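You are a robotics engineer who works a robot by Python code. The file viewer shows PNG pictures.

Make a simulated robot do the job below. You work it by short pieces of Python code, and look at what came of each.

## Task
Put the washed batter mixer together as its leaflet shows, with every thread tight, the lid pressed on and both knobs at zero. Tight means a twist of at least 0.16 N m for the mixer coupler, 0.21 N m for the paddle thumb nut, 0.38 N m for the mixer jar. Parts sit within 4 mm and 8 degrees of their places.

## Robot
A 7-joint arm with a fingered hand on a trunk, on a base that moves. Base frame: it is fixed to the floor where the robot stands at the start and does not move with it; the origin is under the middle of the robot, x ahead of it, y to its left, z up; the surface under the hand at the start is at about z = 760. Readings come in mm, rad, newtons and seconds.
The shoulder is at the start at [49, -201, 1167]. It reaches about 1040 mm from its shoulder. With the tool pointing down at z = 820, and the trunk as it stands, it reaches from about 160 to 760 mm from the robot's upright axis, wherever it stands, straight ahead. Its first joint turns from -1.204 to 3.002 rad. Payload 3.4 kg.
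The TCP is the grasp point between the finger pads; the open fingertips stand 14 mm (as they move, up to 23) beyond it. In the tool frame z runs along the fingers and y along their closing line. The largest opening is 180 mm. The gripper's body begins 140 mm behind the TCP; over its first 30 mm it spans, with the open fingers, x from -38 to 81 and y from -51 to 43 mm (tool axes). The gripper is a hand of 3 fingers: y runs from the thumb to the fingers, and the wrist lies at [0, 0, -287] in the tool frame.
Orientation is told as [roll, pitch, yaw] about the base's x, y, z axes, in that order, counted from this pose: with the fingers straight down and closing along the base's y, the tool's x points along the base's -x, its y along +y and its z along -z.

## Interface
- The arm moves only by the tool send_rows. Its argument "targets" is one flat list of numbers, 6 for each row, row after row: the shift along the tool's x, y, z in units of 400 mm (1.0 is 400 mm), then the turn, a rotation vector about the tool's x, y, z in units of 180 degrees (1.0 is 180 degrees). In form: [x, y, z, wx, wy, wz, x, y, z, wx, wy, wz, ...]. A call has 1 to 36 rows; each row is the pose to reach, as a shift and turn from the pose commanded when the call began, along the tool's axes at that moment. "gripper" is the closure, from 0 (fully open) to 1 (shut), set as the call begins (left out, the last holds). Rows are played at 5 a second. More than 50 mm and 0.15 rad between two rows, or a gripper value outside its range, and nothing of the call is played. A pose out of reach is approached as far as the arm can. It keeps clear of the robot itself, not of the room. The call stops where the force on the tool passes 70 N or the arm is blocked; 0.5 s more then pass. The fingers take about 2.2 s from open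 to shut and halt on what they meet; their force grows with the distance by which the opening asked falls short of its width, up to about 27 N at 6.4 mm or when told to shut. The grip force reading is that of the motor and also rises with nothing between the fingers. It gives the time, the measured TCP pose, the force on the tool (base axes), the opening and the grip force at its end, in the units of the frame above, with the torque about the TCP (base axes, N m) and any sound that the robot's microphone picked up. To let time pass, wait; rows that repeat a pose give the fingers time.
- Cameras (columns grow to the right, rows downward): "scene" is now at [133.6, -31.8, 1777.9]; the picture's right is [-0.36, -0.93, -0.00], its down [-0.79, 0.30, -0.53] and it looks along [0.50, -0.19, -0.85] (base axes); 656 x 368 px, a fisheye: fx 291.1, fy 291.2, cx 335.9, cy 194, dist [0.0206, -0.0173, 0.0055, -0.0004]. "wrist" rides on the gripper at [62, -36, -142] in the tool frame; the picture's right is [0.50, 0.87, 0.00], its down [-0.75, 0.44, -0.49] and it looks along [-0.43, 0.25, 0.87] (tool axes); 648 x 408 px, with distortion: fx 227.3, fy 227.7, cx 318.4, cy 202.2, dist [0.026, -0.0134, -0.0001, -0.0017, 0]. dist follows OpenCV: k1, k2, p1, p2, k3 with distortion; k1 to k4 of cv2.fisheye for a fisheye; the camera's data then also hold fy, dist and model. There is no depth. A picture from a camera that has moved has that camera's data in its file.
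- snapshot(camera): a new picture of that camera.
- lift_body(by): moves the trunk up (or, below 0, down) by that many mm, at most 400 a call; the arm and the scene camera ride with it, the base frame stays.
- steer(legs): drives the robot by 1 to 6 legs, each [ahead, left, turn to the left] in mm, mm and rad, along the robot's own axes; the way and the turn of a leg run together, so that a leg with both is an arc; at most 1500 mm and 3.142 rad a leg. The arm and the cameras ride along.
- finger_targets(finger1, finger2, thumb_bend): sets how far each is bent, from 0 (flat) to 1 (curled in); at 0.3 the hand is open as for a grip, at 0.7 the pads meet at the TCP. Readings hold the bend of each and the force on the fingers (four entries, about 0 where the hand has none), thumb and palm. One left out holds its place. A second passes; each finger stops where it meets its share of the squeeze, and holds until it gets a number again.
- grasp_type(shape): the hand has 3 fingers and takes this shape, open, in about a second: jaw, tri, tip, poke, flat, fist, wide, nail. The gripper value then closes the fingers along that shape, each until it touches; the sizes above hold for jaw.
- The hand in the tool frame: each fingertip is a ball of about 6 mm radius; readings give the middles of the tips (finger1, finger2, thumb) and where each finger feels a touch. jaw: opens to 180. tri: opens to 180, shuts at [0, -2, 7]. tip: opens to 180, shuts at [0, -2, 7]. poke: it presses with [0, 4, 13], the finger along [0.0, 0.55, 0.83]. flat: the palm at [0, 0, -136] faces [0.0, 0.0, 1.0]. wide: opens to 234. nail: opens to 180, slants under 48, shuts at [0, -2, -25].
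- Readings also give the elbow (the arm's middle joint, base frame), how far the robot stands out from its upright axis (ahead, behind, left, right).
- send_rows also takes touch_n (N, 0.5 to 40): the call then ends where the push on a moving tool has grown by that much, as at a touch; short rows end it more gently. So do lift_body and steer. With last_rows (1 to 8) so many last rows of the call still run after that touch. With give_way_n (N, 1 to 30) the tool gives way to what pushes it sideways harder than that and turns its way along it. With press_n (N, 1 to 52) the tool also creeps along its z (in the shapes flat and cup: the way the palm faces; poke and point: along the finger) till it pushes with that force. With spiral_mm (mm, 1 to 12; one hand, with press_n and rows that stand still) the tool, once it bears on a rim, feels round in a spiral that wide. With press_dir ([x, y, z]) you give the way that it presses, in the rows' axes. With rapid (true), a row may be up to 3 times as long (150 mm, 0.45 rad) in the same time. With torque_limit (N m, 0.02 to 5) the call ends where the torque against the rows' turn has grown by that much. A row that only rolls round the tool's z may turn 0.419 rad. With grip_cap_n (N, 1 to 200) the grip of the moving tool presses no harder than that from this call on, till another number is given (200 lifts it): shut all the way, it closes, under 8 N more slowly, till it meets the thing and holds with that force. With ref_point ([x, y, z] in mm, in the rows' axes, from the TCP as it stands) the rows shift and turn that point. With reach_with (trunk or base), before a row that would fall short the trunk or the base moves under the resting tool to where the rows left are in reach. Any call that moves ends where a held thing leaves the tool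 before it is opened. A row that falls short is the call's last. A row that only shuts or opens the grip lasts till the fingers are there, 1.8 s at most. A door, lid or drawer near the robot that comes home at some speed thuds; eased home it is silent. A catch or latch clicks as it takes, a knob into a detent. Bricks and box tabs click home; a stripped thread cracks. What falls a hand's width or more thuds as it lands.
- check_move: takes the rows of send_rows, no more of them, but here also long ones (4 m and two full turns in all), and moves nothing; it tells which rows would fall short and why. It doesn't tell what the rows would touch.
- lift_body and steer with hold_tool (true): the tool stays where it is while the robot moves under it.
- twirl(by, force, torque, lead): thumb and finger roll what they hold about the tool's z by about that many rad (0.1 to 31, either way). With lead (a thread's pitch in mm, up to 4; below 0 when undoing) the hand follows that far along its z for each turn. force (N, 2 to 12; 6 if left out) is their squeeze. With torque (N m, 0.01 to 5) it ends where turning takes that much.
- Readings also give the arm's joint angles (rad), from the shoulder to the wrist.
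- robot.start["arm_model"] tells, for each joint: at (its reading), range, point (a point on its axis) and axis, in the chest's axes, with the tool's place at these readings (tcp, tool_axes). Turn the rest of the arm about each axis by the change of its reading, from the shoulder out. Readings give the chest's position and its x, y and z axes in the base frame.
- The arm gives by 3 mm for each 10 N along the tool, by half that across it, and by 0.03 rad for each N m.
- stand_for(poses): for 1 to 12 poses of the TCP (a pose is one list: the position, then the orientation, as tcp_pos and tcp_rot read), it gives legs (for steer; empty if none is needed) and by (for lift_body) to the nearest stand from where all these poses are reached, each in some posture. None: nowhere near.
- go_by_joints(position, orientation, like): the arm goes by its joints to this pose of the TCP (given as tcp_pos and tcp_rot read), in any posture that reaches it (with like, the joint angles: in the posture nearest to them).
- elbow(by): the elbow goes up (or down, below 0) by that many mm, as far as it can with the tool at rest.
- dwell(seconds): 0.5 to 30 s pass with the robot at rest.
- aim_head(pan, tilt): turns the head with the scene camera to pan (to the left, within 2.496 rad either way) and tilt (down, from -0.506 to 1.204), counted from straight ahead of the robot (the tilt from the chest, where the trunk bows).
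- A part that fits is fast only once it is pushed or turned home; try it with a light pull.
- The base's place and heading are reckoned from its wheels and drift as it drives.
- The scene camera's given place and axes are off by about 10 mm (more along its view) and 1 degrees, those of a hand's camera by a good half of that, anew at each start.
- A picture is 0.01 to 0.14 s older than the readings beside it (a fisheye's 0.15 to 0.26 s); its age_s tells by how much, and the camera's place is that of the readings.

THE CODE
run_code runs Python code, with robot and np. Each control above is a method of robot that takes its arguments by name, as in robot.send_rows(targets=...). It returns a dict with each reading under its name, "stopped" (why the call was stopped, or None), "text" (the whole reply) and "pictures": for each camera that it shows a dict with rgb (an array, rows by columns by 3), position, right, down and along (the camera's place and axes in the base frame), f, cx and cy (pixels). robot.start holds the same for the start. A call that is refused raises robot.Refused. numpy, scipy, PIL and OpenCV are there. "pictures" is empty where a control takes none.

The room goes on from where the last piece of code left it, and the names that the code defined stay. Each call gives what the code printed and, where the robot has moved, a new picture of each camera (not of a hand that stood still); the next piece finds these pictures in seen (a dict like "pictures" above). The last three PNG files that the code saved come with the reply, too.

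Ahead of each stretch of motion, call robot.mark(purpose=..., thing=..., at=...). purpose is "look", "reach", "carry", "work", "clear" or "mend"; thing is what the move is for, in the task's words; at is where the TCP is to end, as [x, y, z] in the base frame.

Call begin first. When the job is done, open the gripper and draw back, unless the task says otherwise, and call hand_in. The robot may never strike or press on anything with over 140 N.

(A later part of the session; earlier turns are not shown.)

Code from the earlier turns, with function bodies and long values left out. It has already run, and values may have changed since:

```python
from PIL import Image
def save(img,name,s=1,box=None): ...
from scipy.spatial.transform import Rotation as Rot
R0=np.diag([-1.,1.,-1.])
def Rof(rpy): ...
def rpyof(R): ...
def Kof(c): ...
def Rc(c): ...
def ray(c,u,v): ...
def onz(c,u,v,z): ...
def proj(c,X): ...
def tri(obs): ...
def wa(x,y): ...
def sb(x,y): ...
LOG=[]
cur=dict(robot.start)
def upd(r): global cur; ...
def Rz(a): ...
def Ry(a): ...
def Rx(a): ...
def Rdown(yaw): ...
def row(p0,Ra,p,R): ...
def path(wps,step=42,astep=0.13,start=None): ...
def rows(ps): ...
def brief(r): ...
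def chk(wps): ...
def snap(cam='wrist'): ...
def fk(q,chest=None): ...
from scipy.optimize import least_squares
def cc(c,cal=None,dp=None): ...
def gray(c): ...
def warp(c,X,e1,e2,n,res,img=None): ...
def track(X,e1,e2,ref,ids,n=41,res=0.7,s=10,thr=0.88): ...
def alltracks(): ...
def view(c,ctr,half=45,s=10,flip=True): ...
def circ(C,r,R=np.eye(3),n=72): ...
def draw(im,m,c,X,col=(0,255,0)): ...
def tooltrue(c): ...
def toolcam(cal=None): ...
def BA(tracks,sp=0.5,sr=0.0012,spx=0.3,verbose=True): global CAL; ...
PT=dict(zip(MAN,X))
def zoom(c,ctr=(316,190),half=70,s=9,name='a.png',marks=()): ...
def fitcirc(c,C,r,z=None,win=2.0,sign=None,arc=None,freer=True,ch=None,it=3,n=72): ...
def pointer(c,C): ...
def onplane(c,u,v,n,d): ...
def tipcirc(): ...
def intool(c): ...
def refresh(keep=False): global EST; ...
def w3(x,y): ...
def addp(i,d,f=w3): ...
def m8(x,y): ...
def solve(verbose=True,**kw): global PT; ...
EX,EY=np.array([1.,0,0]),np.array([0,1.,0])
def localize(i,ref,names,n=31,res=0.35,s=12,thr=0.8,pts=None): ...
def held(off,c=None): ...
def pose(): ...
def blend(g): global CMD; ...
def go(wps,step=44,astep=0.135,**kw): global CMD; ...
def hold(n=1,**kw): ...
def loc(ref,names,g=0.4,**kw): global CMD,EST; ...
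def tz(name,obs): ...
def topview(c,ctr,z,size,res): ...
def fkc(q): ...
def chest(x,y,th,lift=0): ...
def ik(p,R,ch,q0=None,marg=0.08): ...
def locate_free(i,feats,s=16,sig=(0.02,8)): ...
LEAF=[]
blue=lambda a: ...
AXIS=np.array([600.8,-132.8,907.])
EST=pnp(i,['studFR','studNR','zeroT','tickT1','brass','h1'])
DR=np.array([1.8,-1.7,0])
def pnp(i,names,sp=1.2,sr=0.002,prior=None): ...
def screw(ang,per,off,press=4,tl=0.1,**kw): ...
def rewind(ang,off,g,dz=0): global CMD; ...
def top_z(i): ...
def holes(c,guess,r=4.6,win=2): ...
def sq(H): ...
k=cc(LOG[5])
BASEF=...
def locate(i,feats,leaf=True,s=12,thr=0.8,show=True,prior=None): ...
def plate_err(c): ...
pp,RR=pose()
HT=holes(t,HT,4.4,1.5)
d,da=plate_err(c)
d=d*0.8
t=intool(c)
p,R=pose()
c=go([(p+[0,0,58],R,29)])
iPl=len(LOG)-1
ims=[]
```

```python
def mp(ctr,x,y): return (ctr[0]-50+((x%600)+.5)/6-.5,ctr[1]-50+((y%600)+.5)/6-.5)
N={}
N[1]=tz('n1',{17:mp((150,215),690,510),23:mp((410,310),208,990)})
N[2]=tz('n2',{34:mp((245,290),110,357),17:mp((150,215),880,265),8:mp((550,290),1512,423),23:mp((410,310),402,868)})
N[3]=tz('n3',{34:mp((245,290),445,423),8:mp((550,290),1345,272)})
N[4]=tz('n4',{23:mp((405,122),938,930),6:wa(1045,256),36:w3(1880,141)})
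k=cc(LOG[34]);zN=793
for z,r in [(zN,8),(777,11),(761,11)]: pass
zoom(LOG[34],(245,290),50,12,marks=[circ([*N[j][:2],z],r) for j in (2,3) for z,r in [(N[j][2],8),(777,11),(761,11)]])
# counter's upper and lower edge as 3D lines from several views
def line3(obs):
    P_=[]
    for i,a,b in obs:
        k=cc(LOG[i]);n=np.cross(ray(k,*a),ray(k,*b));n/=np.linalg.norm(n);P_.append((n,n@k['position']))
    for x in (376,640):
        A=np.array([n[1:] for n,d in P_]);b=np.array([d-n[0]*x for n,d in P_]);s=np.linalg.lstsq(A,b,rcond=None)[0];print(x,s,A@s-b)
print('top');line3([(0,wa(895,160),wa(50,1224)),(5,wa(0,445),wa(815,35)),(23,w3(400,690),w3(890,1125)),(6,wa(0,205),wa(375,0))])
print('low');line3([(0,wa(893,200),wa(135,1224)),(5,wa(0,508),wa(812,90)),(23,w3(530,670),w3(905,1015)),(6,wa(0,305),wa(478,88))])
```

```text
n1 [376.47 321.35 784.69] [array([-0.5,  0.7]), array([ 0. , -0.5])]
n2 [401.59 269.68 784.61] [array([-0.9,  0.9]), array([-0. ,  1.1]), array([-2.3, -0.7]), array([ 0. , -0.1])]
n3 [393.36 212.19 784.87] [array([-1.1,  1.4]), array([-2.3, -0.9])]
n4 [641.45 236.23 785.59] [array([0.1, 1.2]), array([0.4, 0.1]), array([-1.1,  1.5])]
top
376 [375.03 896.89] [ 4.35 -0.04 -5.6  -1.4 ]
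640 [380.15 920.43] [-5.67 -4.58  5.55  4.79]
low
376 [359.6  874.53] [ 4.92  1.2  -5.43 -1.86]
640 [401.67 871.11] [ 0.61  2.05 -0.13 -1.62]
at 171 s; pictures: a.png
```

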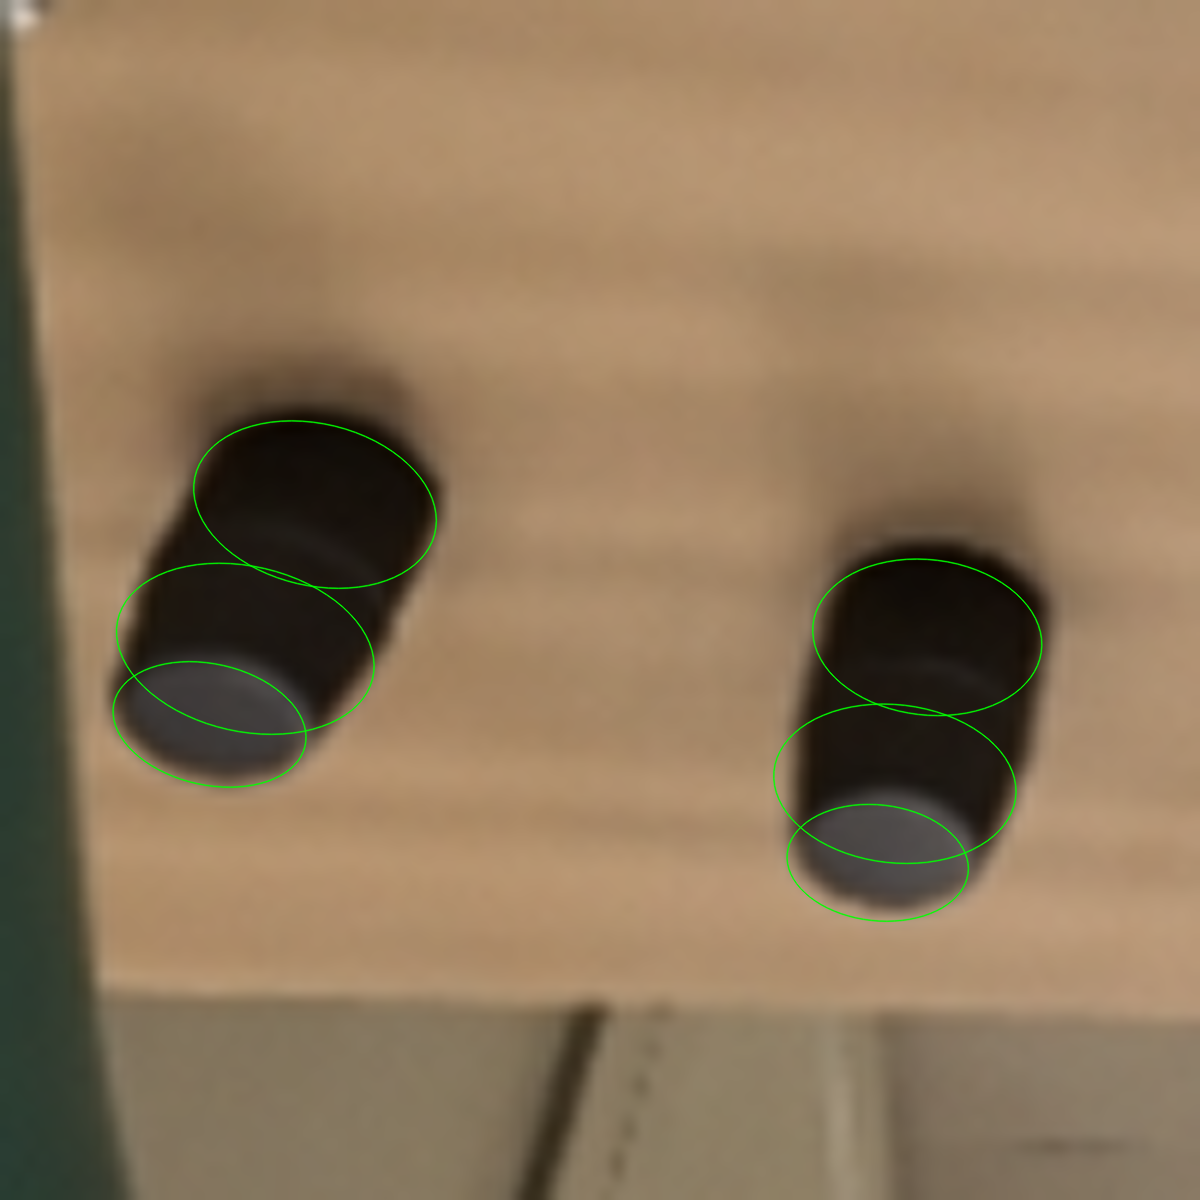

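```python
STUD=[(PT[n],EX,EY,5,0.35) for n in ('studFL','studFR','studNL','studNR')]
locate(iPl,BASEF+STUD)
k=cc(LOG[iPl]);ZPL=898.6
PLF=[(onz(k,*uv,ZPL),EX,EY,iPl,0.4) for uv in [(353,126),(360,130),(367,134),(314,91),(410,154),(353,232),(261,190)]]
print([f[0] for f in PLF])
SM=AXIS[:2]+np.array([0.05,0.1]);ST={n:np.r_[SM+Rz(np.radians(7.3))[:2,:2]@np.array(s)*33,911.5] for n,s in {'FL':(1,1),'FR':(1,-1),'NR':(-1,-1),'NL':(-1,1)}.items()}
for n in ST: print(n,ST[n],PT['stud'+n])
def findpost(c,X):
    C,r_,e=fitcirc(c,X,7.6,sign=-1,win=3,arc=None,ch=lambda a:np.minimum(a[...,2],75));return C,r_,e
yaw=np.radians(112.4);X=N[3]
robot.mark(purpose='reach',thing='post',at=[X[0],X[1],778])
c=go([([480,30,960],Rdown(1.1)),([X[0]+5,X[1]-15,880],Rdown(yaw)),([X[0],X[1],818],Rdown(yaw),32)],gripper=0.78);print(cur['elbow'])
C,r_,e=findpost(c,[X[0],X[1],785]);print(C,r_,e);zoom(c,(316,170),50,12,marks=[circ(C,r_),circ([C[0],C[1],760.5],10.5)])
```

```text
locate 5 25 [-0.07  0.01 -0.12] [-1.47  1.    0.1 ] [0.3 0.1 0.4 0.4 0.1]
[array([ 552.89, -146.74,  898.6 ]), array([ 551.6 , -139.04,  898.6 ]), array([ 550.28, -131.2 ,  898.6 ]), array([ 551.63, -193.52,  898.6 ]), array([538.62, -83.72, 898.6 ]), array([645.23, -64.79, 898.6 ]), array([ 664.03, -181.57,  898.6 ])]
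FL [629.39 -95.77 911.5 ] [629.86 -95.19 910.47]
FR [ 637.78 -161.24  911.5 ] [ 637.41 -161.59  912.67]
NR [ 572.31 -169.63  911.5 ] [ 572.18 -169.79  911.81]
NL [ 563.92 -104.16  911.5 ] [ 563.96 -103.88  910.77]
stopped: None | t=175.3 tcp_pos=[391.5, 212.2, 817.2] tcp_rot=[0.004, 0.0, 1.964] force=[-0.2, -0.5, -0.3] wrist_torque=[0.06, 0.01, 0.03] finger_gap=37.8 finger_force=0.2 finger forces=[0.1, 0.1, 0.0, 0.0, 0.0, 0.0] joint angles=[1.3, 0.042, -1.623, 1.752, -1.885, 1.566, 1.604]
   > joints allow a turn about the tool's z of: [1.571, -4.538]
pic 63 tool [391.75 211.36 817.31] [0.0039, 0.0004, 1.9626]
   err [-1.62 -0.83 -0.69]
[571.3, -96.1, 1117.3]
[394.74 210.9  785.  ] 7.425780176727571 0.13919774449746788
at 175 s; pictures: scene, wrist, a.png
```

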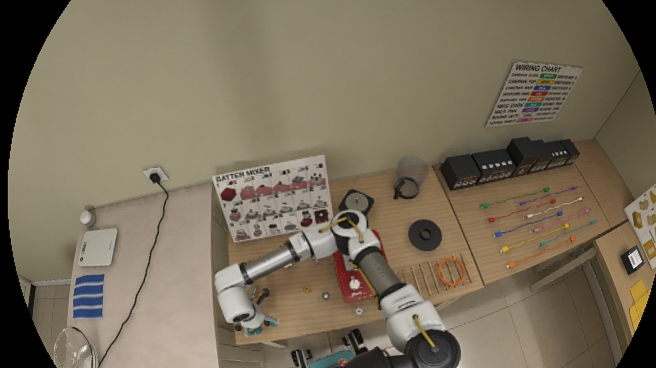

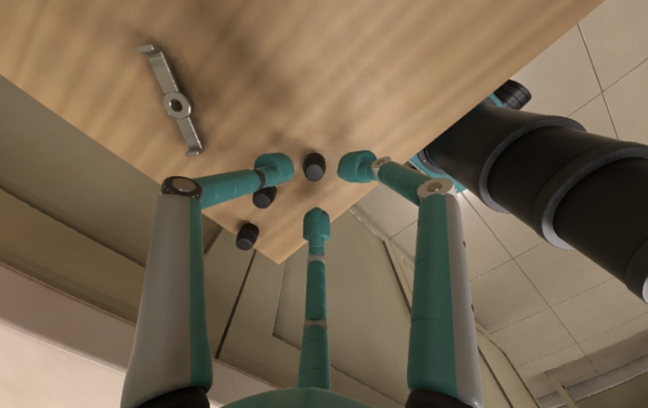

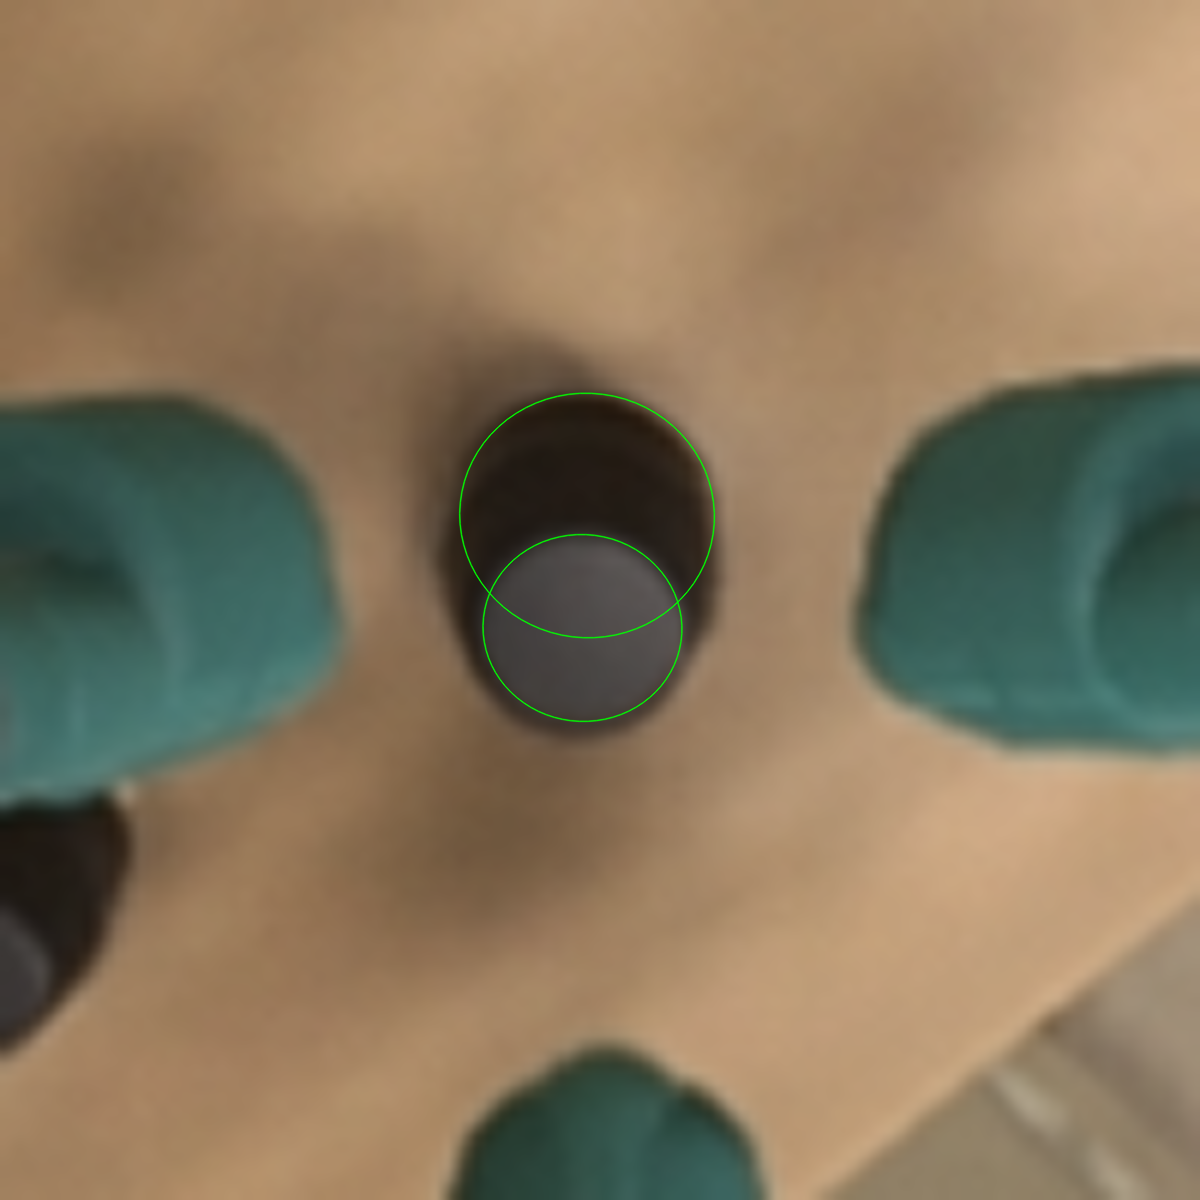

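```python
def grab_post(C,R,z=777.0):
    c=go([([C[0],C[1],z+14],R,16),([C[0],C[1],z],R,7)])
    C2,r_,e=findpost(c,C);print(C2,r_,e)
    assert np.linalg.norm(C2-C)<3.5 and e<0.5
    c=hold(1,gripper=1.0);tipcirc()
    zg=0.6*EST[0][2]+0.4*cur['tcp_pos'][2]
    t=intool(c);O,r_,e=findpost(t,[0,1,785-zg]);print('in hand',O,r_,e)
    zoom(t,(316,190),50,12,marks=[circ(O,r_),circ([O[0],O[1],760.5-zg],10.5)]);return O
OFF=grab_post(C,Rdown(yaw))
```

```text
stopped: None | t=176.5 tcp_pos=[395.7, 212.0, 776.8] tcp_rot=[-0.004, 0.001, 1.961] force=[-0.4, -0.5, 0.5] wrist_torque=[0.02, 0.03, 0.0] finger_gap=37.8 finger_force=0.1 finger forces=[0.1, 0.0, 0.1, 0.0, 0.0, 0.0] joint angles=[1.26, 0.044, -1.682, 1.709, -1.943, 1.503, 1.585]
   > joints allow a turn about the tool's z of: [1.745, -4.538]
pic 64 tool [396.87 211.83 776.44] [-0.0044, 0.0033, 1.961]
   err [ 2.13  0.93 -0.56]
[396.29 211.7  785.  ] 7.683091051938274 0.13572824899041408
stopped: None | t=178.0 tcp_pos=[395.5, 212.0, 776.7] tcp_rot=[-0.004, 0.001, 1.963] force=[0.0, 0.5, 0.3] wrist_torque=[0.0, 0.02, 0.0] finger_gap=18.3 finger_force=27.7 finger forces=[25.9, 25.6, 0.1, 0.1, 27.2, 0.0] joint angles=[1.26, 0.044, -1.682, 1.709, -1.943, 1.503, 1.585]
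   > mean force: [0.12, 0.28, 0.11]
   > touch: [[10.6, 6.8, 7.6], [-9.8, 6.9, 7.4], [-0.1, -8.1, 4.7]]
   > joints allow a turn about the tool's z of: [1.745, -4.538]
pic 65 tool [396.74 211.72 776.35] [-0.0043, 0.0032, 1.9612]
tips [[12.6, 8.0, 6.8], [-12.5, 8.6, 6.8], [-0.2, -11.7, 5.3]] centre [-0.09  2.24] r 13.940457238186266
in hand [0.32 5.95 8.51] 7.713479830291206 0.14408265092115635
at 178 s; pictures: scene, wrist, a.png
```

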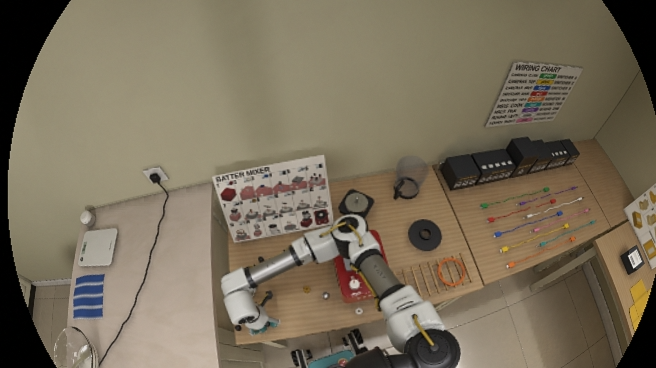

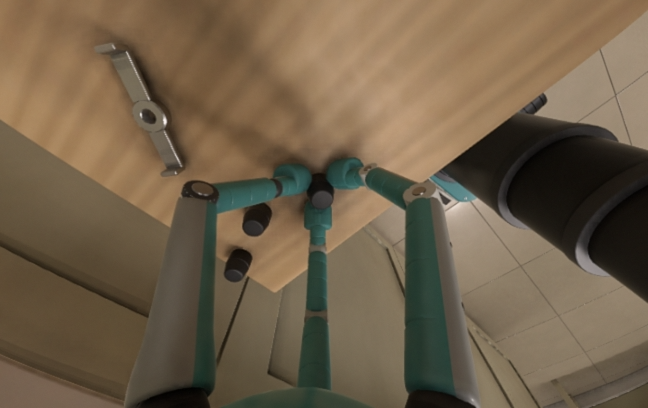

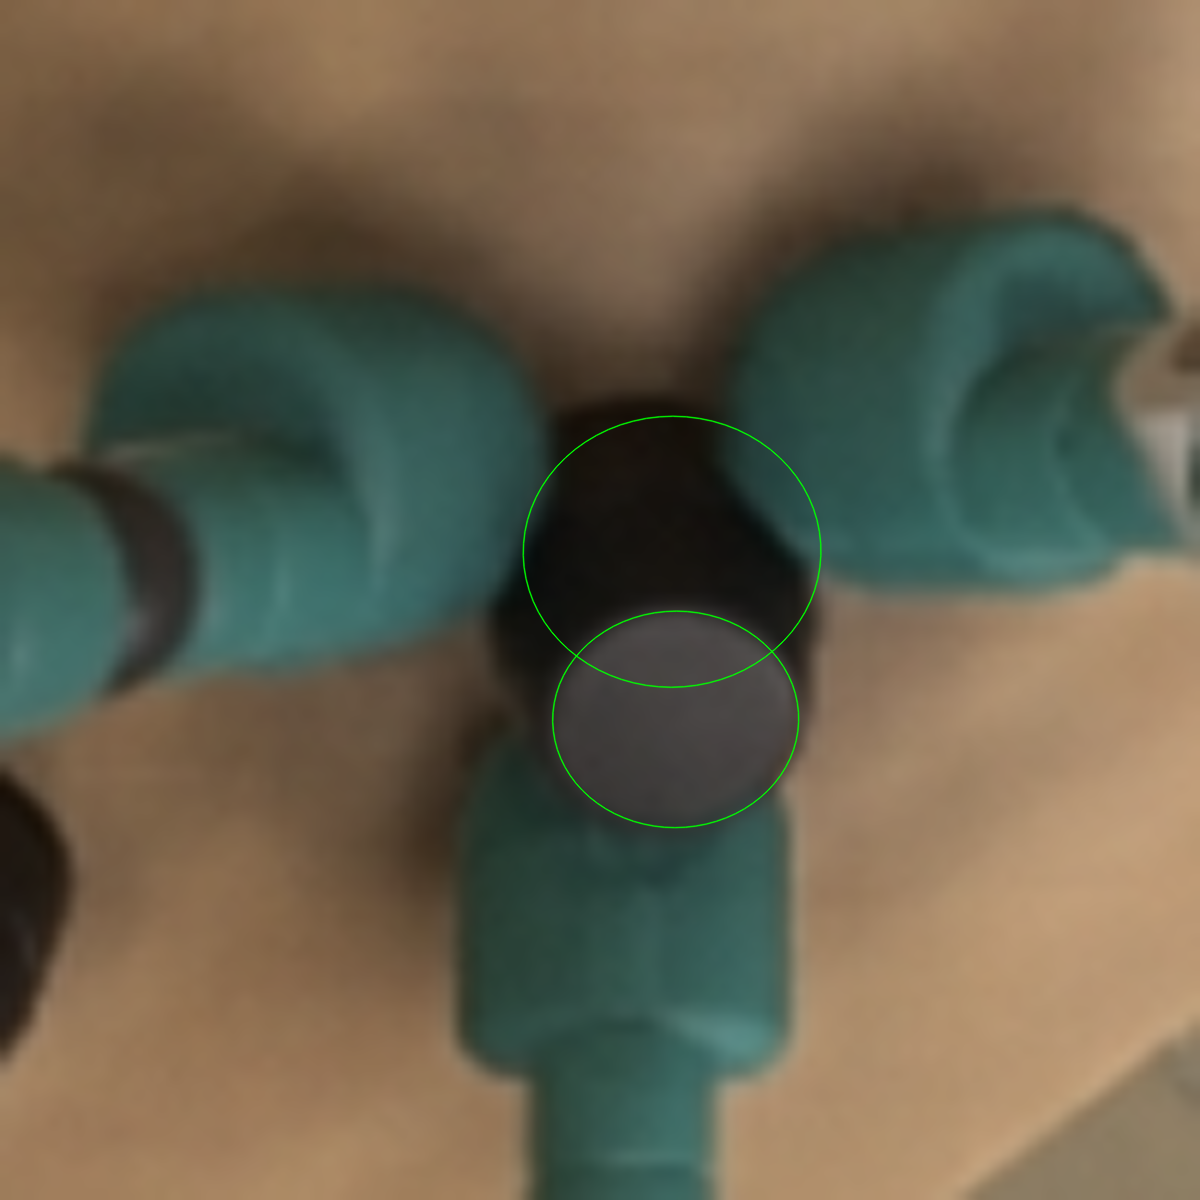

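```python
robot.mark(purpose='mend',thing='post',at=list(EST[0]))
c=hold(1,gripper=0.855)
c=hold(1,gripper=1.0,grip_cap_n=9);tipcirc()
zg=0.6*EST[0][2]+0.4*cur['tcp_pos'][2]
t=intool(c);OFF,r_,e=findpost(t,[0,2,785-zg]);print('in hand',OFF,r_,e)
zoom(t,(316,190),50,12,marks=[circ(OFF,r_),circ([OFF[0],OFF[1],773.5-zg],10.8),circ([OFF[0],OFF[1],760.5-zg],10.8)])
```

```text
stopped: None | t=179.4 tcp_pos=[395.4, 212.0, 776.8] tcp_rot=[-0.004, 0.001, 1.963] force=[0.3, -0.5, 1.2] wrist_torque=[-0.01, 0.0, 0.02] finger_gap=24.9 finger_force=0.0 finger forces=[0.0, 0.0, 0.1, 0.0, 0.1, 0.0] joint angles=[1.26, 0.044, -1.682, 1.709, -1.943, 1.503, 1.585]
   > mean force: [-0.07, -0.08, 0.13]
   > joints allow a turn about the tool's z of: [1.745, -4.538]
pic 66 tool [396.63 211.73 776.45] [-0.0043, 0.0031, 1.9612]
stopped: None | t=180.4 tcp_pos=[395.5, 212.0, 776.7] tcp_rot=[-0.004, 0.001, 1.963] force=[-0.1, 0.0, -0.5] wrist_torque=[-0.01, 0.03, -0.01] finger_gap=17.9 finger_force=8.9 finger forces=[8.6, 8.5, 0.1, 0.1, 8.4, 0.0] joint angles=[1.26, 0.044, -1.682, 1.709, -1.943, 1.503, 1.585]
   > mean force: [-0.18, 0.34, -0.02]
   > touch: [[9.8, 6.1, 6.8], [-9.8, 5.9, 6.9], [-0.5, -8.9, 6.3]]
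   > joints allow a turn about the tool's z of: [1.745, -4.538]
pic 67 tool [396.76 211.73 776.34] [-0.0044, 0.0032, 1.9611]
tips [[12.6, 6.5, 7.4], [-13.1, 8.1, 6.9], [0.0, -12.6, 6.4]] centre [-0.61  1.51] r 14.121991256853747
in hand [0.46 2.95 8.51] 7.640399049349715 0.14935872671516937
at 180 s; pictures: scene, wrist, a.png
```

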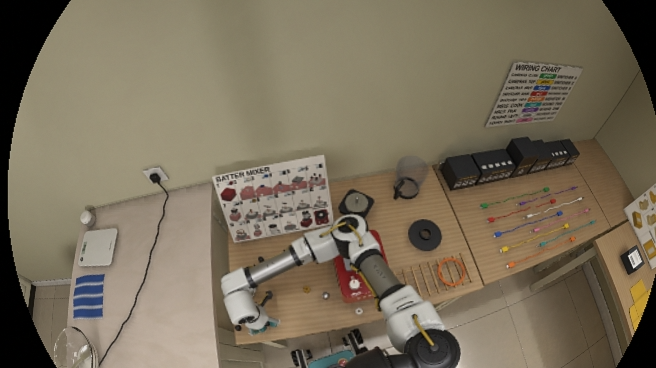

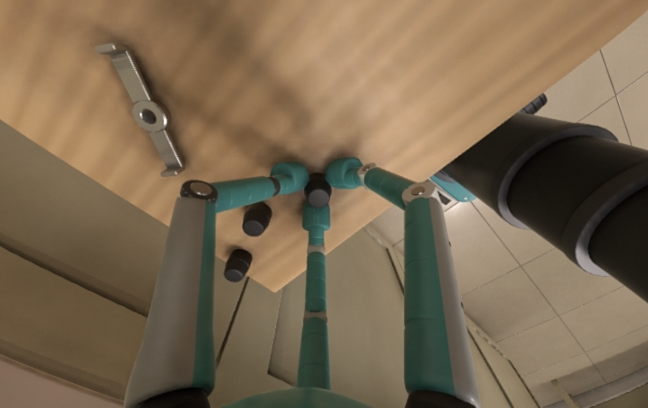

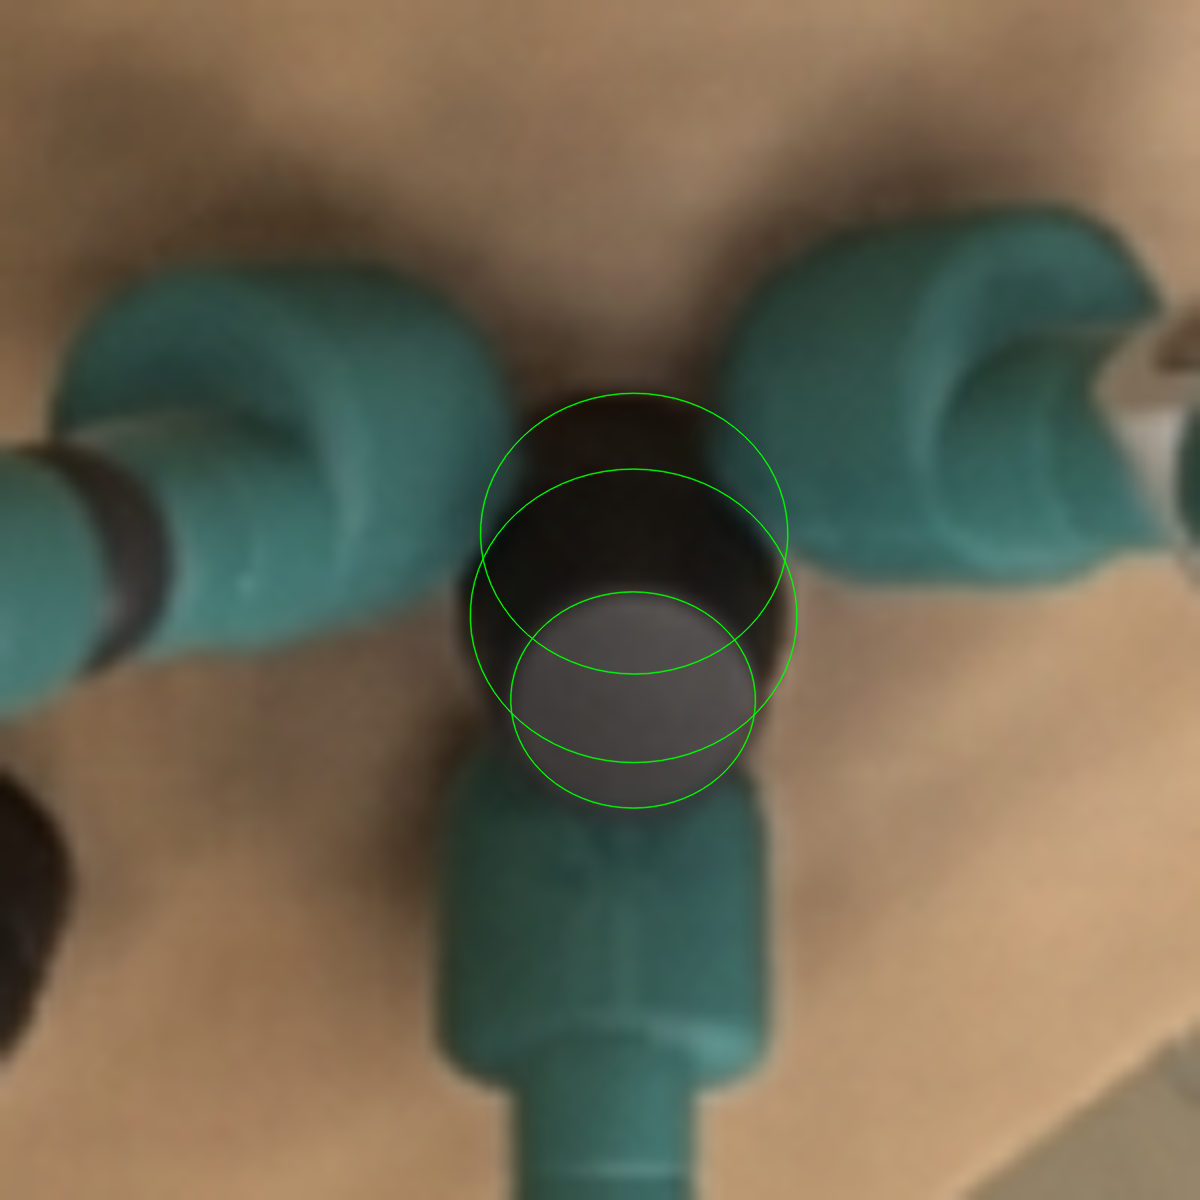

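```python
def upright(a):
    a=np.array(a,float)/np.linalg.norm(a);v=np.cross(a,[0,0,1.]);s=np.linalg.norm(v)
    return Rot.from_rotvec(v/s*np.arcsin(s)).as_matrix() if s>1e-9 else np.eye(3)
def hover_part(S,yaw,B,a,gap=9,via=None,ztr=965):
    L=Rz(yaw)@upright(a);R=L@R0
    tg=S+DR+[0,0,gap]-L@B
    p,Rn=pose();mid=Rot.from_matrix([Rn,R]).mean().as_matrix()
    wps=via or [(p+[0,-3,45],Rn,23),(np.r_[p[:2]+0.3*(tg-p)[:2],ztr-25],mid)]
    return go(wps+[(np.r_[tg[:2]+0.1*(p-tg)[:2],ztr],R),(tg+[0,0,12],R),(tg,R,6)])
def align(c,S,B,feats):
    locate(len(LOG)-1,feats);b=held(B);print('bottom',b,'target',S);return np.r_[(S-b)[:2],S[2]-b[2]]
Bp=np.array([0.55,1.3,760.5-zg]);ap=np.array([0,1.3,24.5])
robot.mark(purpose='carry',thing='post',at=[566,-106,915])
c=hover_part(ST['NL'],yaw,Bp,ap)
t=intool(c);print(findpost(t,OFF))
STUD2=[(PT[n],EX,EY,11,0.35) for n in ('studFL','studFR','studNL','studNR')]
d=align(c,ST['NL'],Bp,BASEF+STUD2+PLF);print(d);save(c['rgb'],'a.png',3)
```

```text
stopped: None | t=183.7 tcp_pos=[568.4, -106.6, 934.1] tcp_rot=[0.053, 0.001, 1.962] force=[0.1, -1.0, 0.2] wrist_torque=[0.0, 0.03, 0.02] finger_gap=17.9 finger_force=9.4 finger forces=[9.1, 9.1, 0.0, 0.0, 7.4, 0.0] joint angles=[1.414, 1.016, -1.388, 2.072, -1.614, 1.669, 0.934]
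   > touch: [[8.4, 6.4, 7.1], [-10.1, 6.3, 6.7], [-0.3, -10.0, 6.4]]
   > joints allow a turn about the tool's z of: [2.094, -3.84]
pic 68 tool [ 568.29 -106.64  935.48] [0.0526, 0.0001, 1.9599]
   err [ 0.37 -1.09 -0.92]
(array([0.76, 2.63, 8.51]), np.float64(7.453645084999318), np.float64(0.14865177949778163))
locate 8 11 [-0.15  0.15 -0.02] [-1.03  2.08  0.29] [0.8 0.8 0.4 0.5 2.5 0.2 0.9 0.7]
bottom [ 565.03 -104.9   919.88] target [ 563.92 -104.16  911.5 ]
[-1.11  0.74 -8.38]
at 184 s; pictures: scene, wrist, a.png
```

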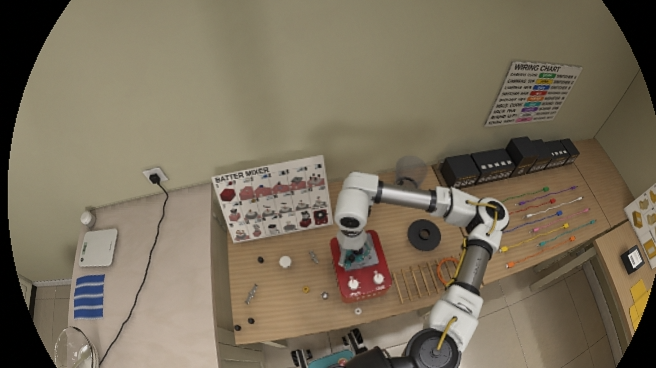

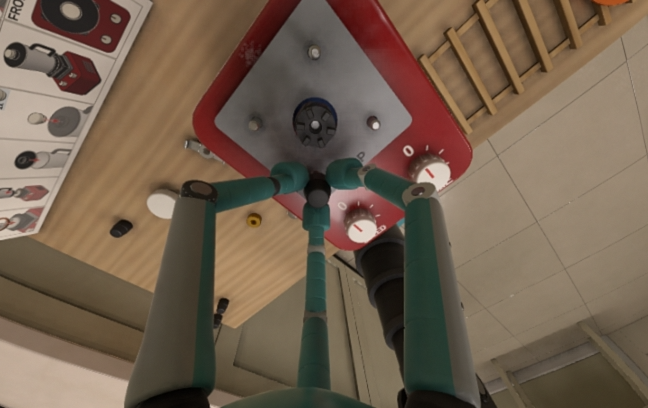

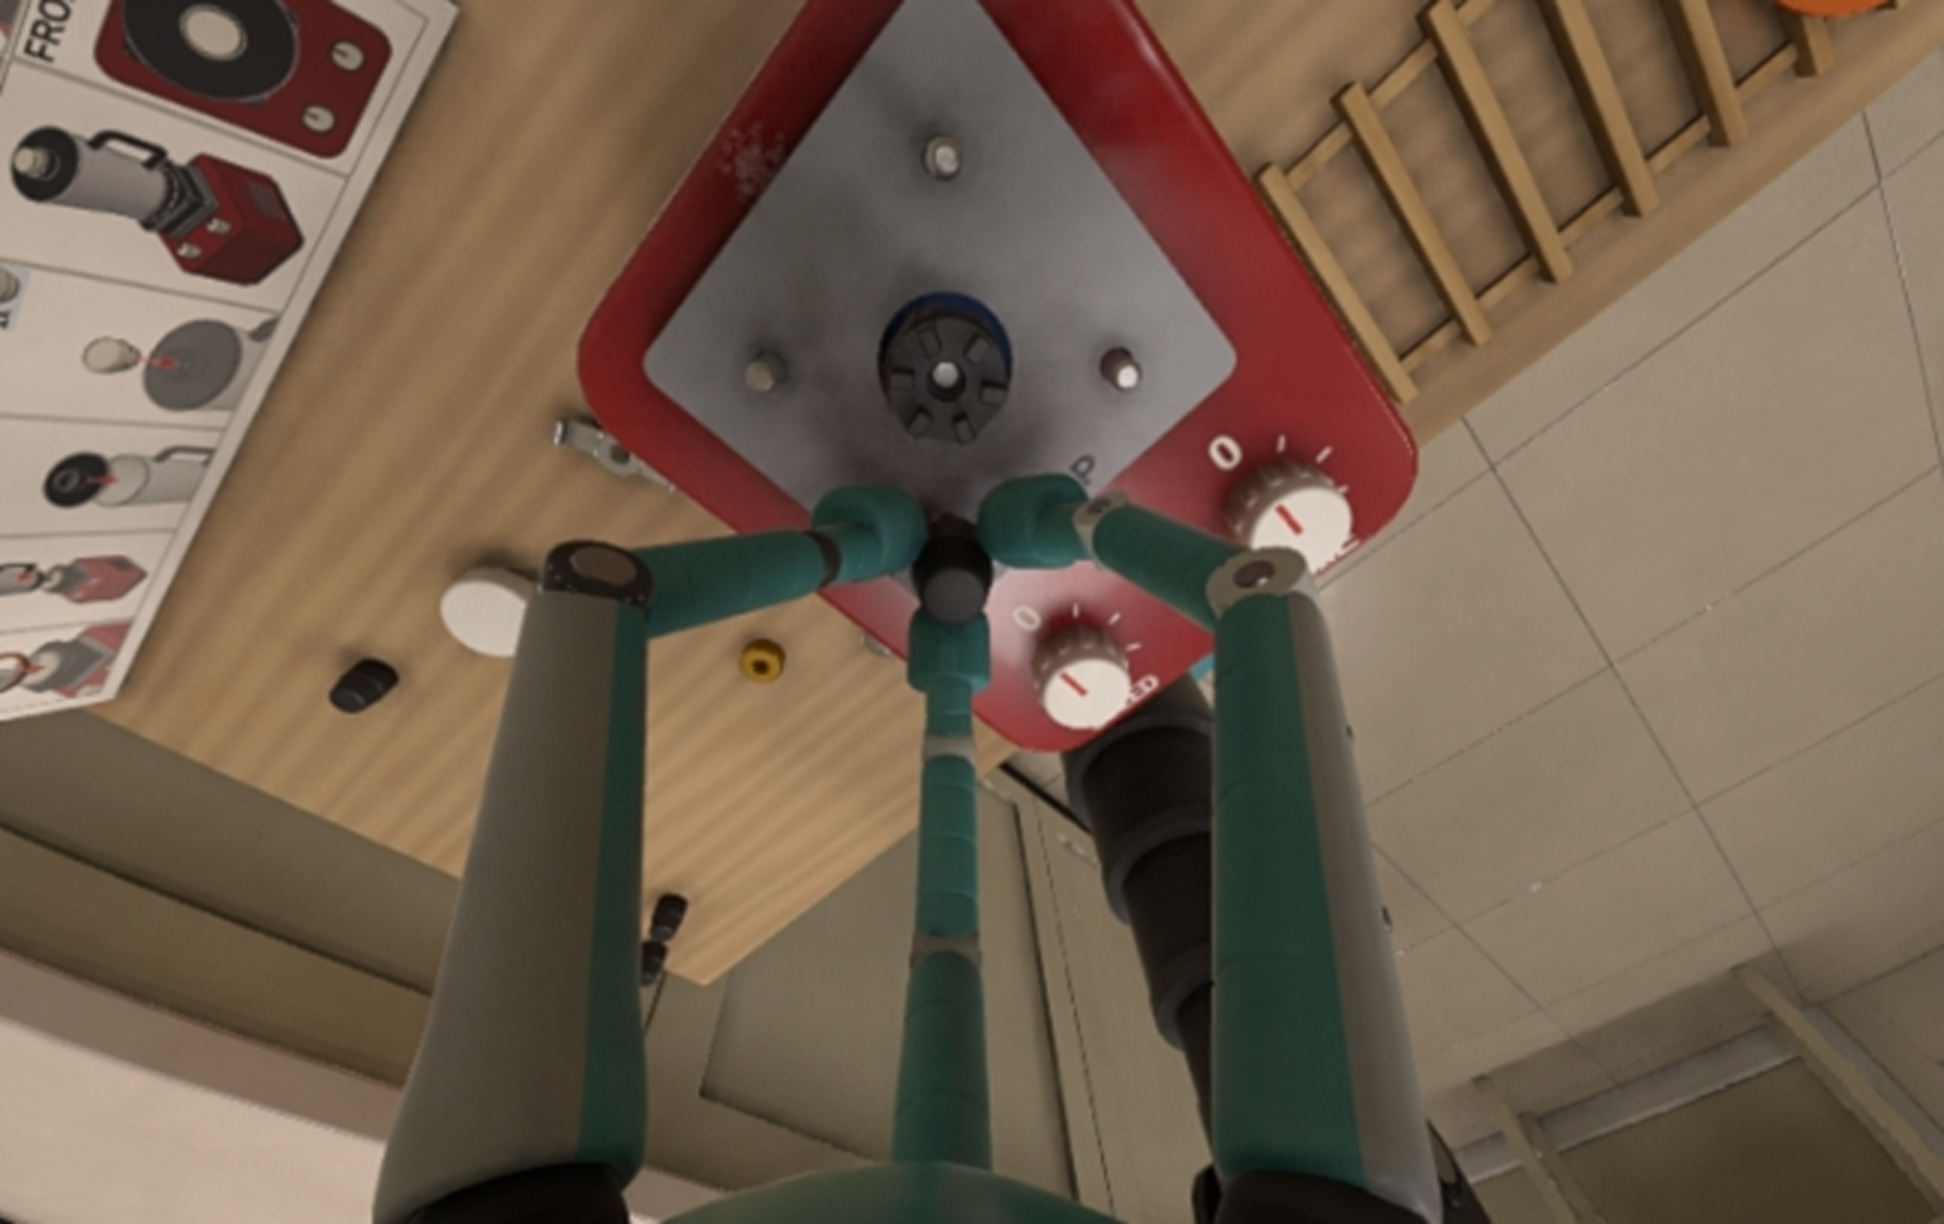

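```python
i=len(LOG)-1
addp(i,{'studFR':(942,159),'studFL':(761,376),'studNR':(1127,375),'motor':(947,375),'zeroT':(1225,452),'zeroS':(1027,617),'brass':(762,666)})
pnp(i,['studFR','studFL','studNR','motor','zeroT','zeroS','brass']);d2=ST['NL']-held(Bp);print(d2)
d=0.5*(d+d2)
def push_on(d,depth,touch=10,g=0.8):
    p,R=pose();dd=np.r_[d[:2]*g,0]
    return go([(p+dd+[0,0,d[2]+4],R,5),(p+dd+[0,0,d[2]-depth],R,3)],touch_n=touch)
robot.mark(purpose='work',thing='post',at=[566,-106,914])
c=push_on(d,16);print(held(Bp)-DR);tipcirc();zoom(c,(316,190),50,12)
```

```text
pnp [-0.03 -0.01 -0.01] [-1.4   1.43  1.  ] {'studFR': [1.5, -0.3], 'studFL': [-0.2, 0.5], 'studNR': [-0.1, 0.2], 'motor': [-0.1, -0.7], 'zeroT': [-0.3, 0.0], 'zeroS': [0.2, 0.2], 'brass': [0.2, -0.1]}
[-0.78  1.36 -9.08]
stopped: None | t=185.6 tcp_pos=[566.5, -105.7, 913.2] tcp_rot=[0.049, 0.0, 1.962] force=[1.6, -0.5, 7.8] wrist_torque=[-0.01, -0.05, 0.02] finger_gap=18.2 finger_force=8.9 finger forces=[10.7, 9.6, 0.1, 0.1, 8.4, 0.1] joint angles=[1.379, 1.012, -1.403, 2.07, -1.655, 1.635, 0.935]
   > touch: [[11.0, 6.2, 7.0], [-8.3, 7.3, 7.1], [-0.6, -8.7, 5.8]]
   > joints allow a turn about the tool's z of: [2.094, -3.84]
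   > heard: snap
pic 69 tool [ 566.59 -104.12  912.99] [0.051, 0.0003, 1.9604]
   err [-0.7   0.97  1.65]
[ 562.63 -102.72  897.09]
tips [[13.6, 7.5, 6.6], [-13.1, 8.1, 6.9], [0.0, -12.6, 6.4]] centre [0.12 1.97] r 14.570963883468457
at 186 s; pictures: scene, wrist, a.png
```

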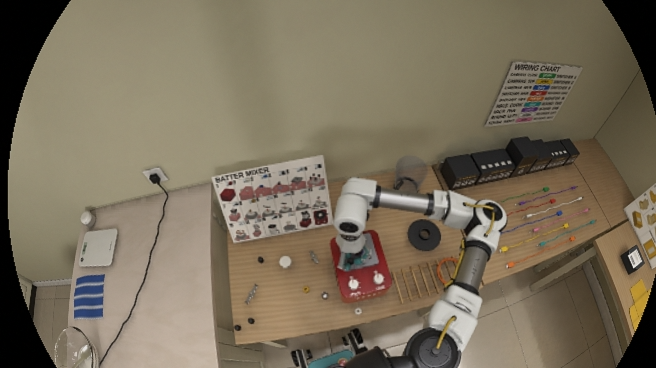

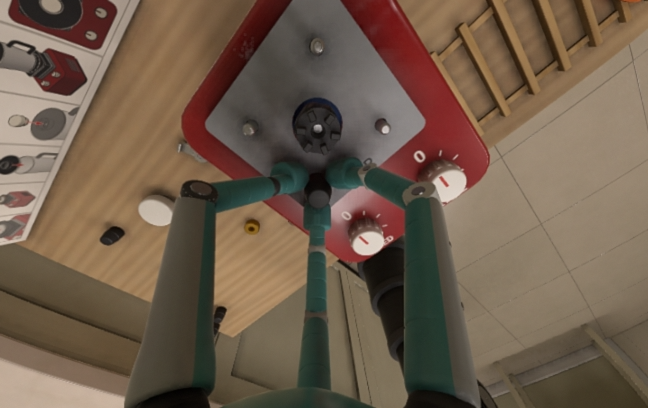

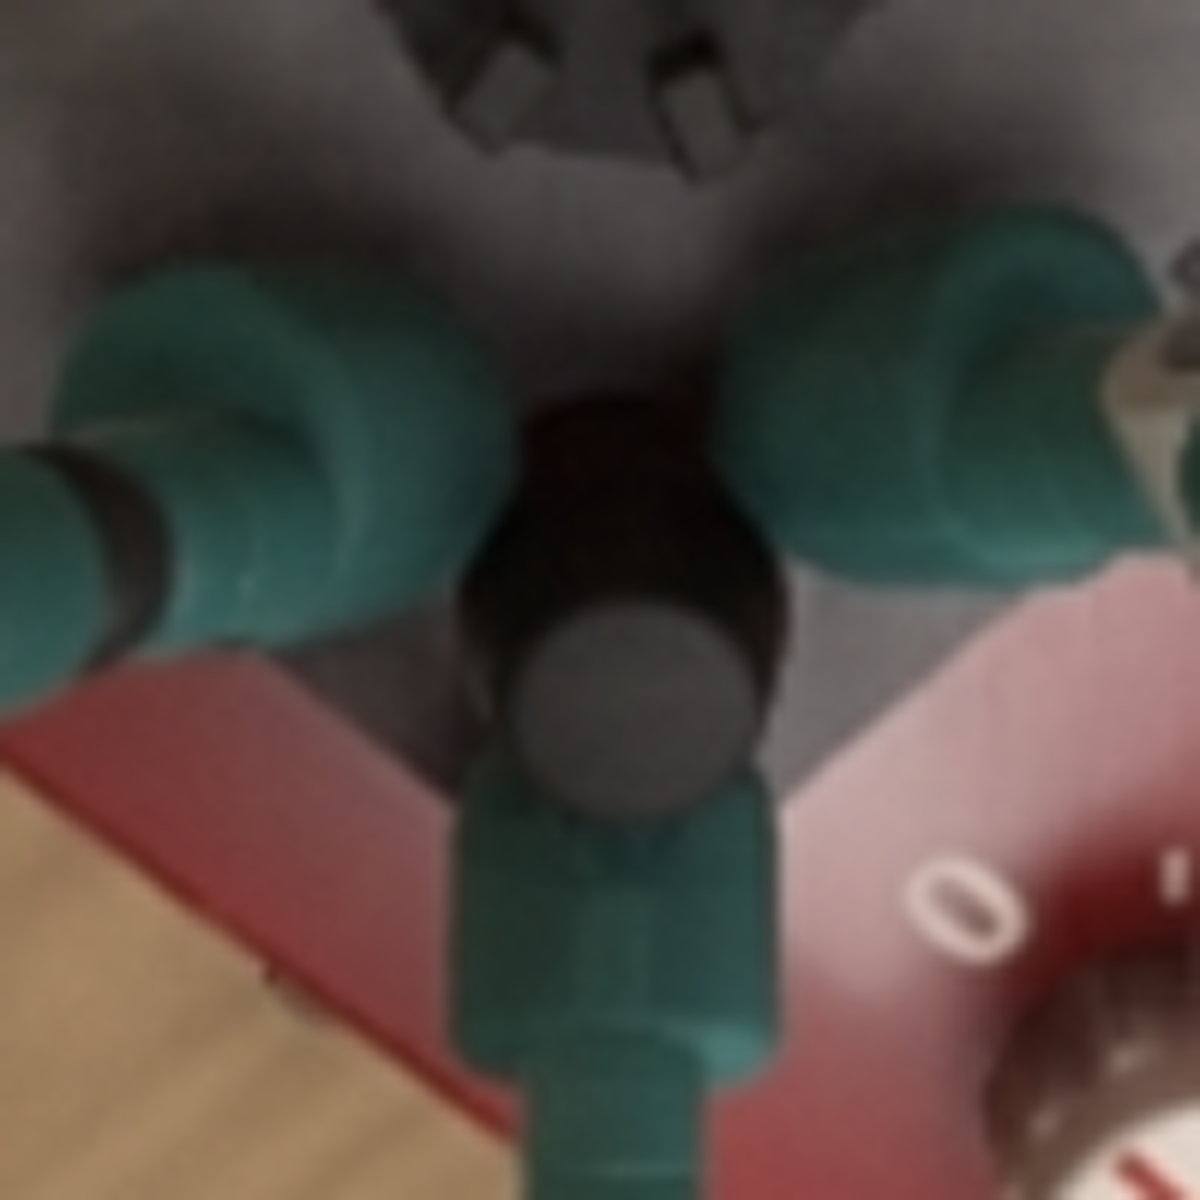

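```python
def leave(thing,g=0.80,up=42):
    p,R=pose();robot.mark(purpose='clear',thing=thing,at=list(p+[0,0,up]));hold(1,gripper=g)
def reach_post(X,R,thing,up=42):
    p,Rn=pose();robot.mark(purpose='reach',thing=thing,at=[X[0],X[1],777])
    mid=Rot.from_matrix([Rn,R]).mean().as_matrix();X=np.array(X)
    c=go([(p+[0,0,up],Rn,21),(np.r_[p[:2]+0.55*(X-p)[:2],960],mid),([X[0],X[1]-25,885],R),([X[0],X[1],818],R,34)],gripper=0.79);print(cur['elbow'])
    C,r_,e=findpost(c,[X[0],X[1],785]);print(C,r_,e);assert e<0.4 and abs(r_-7.6)<0.6;return C
def grab_post(C,R,z=777.0,cap=6):
    global zg
    c=go([([C[0],C[1],z+14],R,16),([C[0],C[1],z],R,7)],gripper=0.82)
    C2,r_,e=findpost(c,C);print(C2,r_,e)
    assert np.linalg.norm(C2-C)<3.5 and e<0.5
    c=hold(2,gripper=1.0,grip_cap_n=cap);tipcirc()
    zg=0.6*EST[0][2]+0.4*cur['tcp_pos'][2]
    t=intool(c);O,r_,e=findpost(t,[0,1,785-zg]);print('in hand',O,r_,e)
    zoom(t,(316,190),50,12,marks=[circ(O,r_),circ([O[0],O[1],773.5-zg],10.8),circ([O[0],O[1],760.5-zg],10.8)]);return O
leave('post')
yaw=np.radians(142.4)
C=reach_post(N[2],Rdown(yaw),'second post')
OFF=grab_post(C,Rdown(yaw))
```

```text
stopped: None | t=187.8 tcp_pos=[566.9, -104.1, 913.9] tcp_rot=[0.051, 0.0, 1.963] force=[-0.1, 0.4, 1.8] wrist_torque=[0.04, -0.06, -0.02] finger_gap=35.3 finger_force=0.0 finger forces=[0.0, 0.0, 0.0, 0.1, 1.9, 0.0] joint angles=[1.381, 1.011, -1.401, 2.068, -1.653, 1.639, 0.934]
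   > mean force: [-0.27, -0.38, 0.93]
   > touch: [-, -, [-0.1, -26.0, 14.6]]
   > joints allow a turn about the tool's z of: [2.094, -3.84]
pic 70 tool [ 567.46 -103.4   915.84] [0.0505, 0.0008, 1.9612]
stopped: None | t=191.6 tcp_pos=[400.3, 272.4, 818.7] tcp_rot=[-0.003, 0.002, 2.483] force=[0.6, -0.8, -0.3] wrist_torque=[-0.03, 0.01, -0.05] finger_gap=37.0 finger_force=0.1 finger forces=[0.0, 0.0, 0.0, 0.0, 0.0, 0.0] joint angles=[1.314, -0.084, -1.625, 1.55, -1.869, 1.536, 1.012]
   > joints allow a turn about the tool's z of: [2.269, -4.014]
pic 71 tool [401.39 272.49 819.05] [-0.0026, -0.0007, 2.4843]
   err [-0.2   2.81  1.05]
[553.9, -51.0, 1125.9]
[404.6  270.25 785.  ] 7.275762672200049 0.13544075948478917
stopped: None | t=193.7 tcp_pos=[405.1, 269.2, 775.3] tcp_rot=[-0.004, -0.003, 2.481] force=[0.6, 0.5, 0.1] wrist_torque=[0.02, 0.01, 0.0] finger_gap=33.2 finger_force=0.1 finger forces=[0.0, 0.1, 0.0, 0.0, 0.1, 0.0] joint angles=[1.262, -0.077, -1.674, 1.506, -1.918, 1.477, 0.984]
   > joints allow a turn about the tool's z of: [2.443, -4.014]
pic 72 tool [403.99 269.79 775.21] [-0.0046, 0.0004, 2.4834]
   err [-0.6  -0.46 -1.79]
[402.88 269.58 785.  ] 7.548834698903221 0.14675067968677297
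stopped: None | t=195.0 tcp_pos=[403.9, 270.1, 775.4] tcp_rot=[-0.004, -0.002, 2.481] force=[0.7, -0.8, 0.1] wrist_torque=[0.0, 0.01, 0.01] finger_gap=20.4 finger_force=6.5 finger forces=[4.9, 5.2, 0.0, 0.0, 4.8, 0.1] joint angles=[1.262, -0.079, -1.674, 1.504, -1.918, 1.477, 0.983]
   > mean force: [-0.17, 0.11, 0.1]
   > touch: [[9.9, 6.4, 6.4], [-9.0, 6.6, 7.3], [0.0, -9.7, 6.3]]
   > joints allow a turn about the tool's z of: [2.443, -4.014]
pic 73 tool [404.54 270.37 775.45] [-0.0047, -0.0003, 2.4818]
tips [[14.5, 8.0, 7.1], [-13.2, 7.1, 7.0], [-0.9, -15.4, 7.4]] centre [0.89 0.19] r 15.692384162290367
in hand [-0.2   1.55  9.57] 7.538669517857226 0.13492598899497435
at 195 s; pictures: scene, wrist, a.png
```

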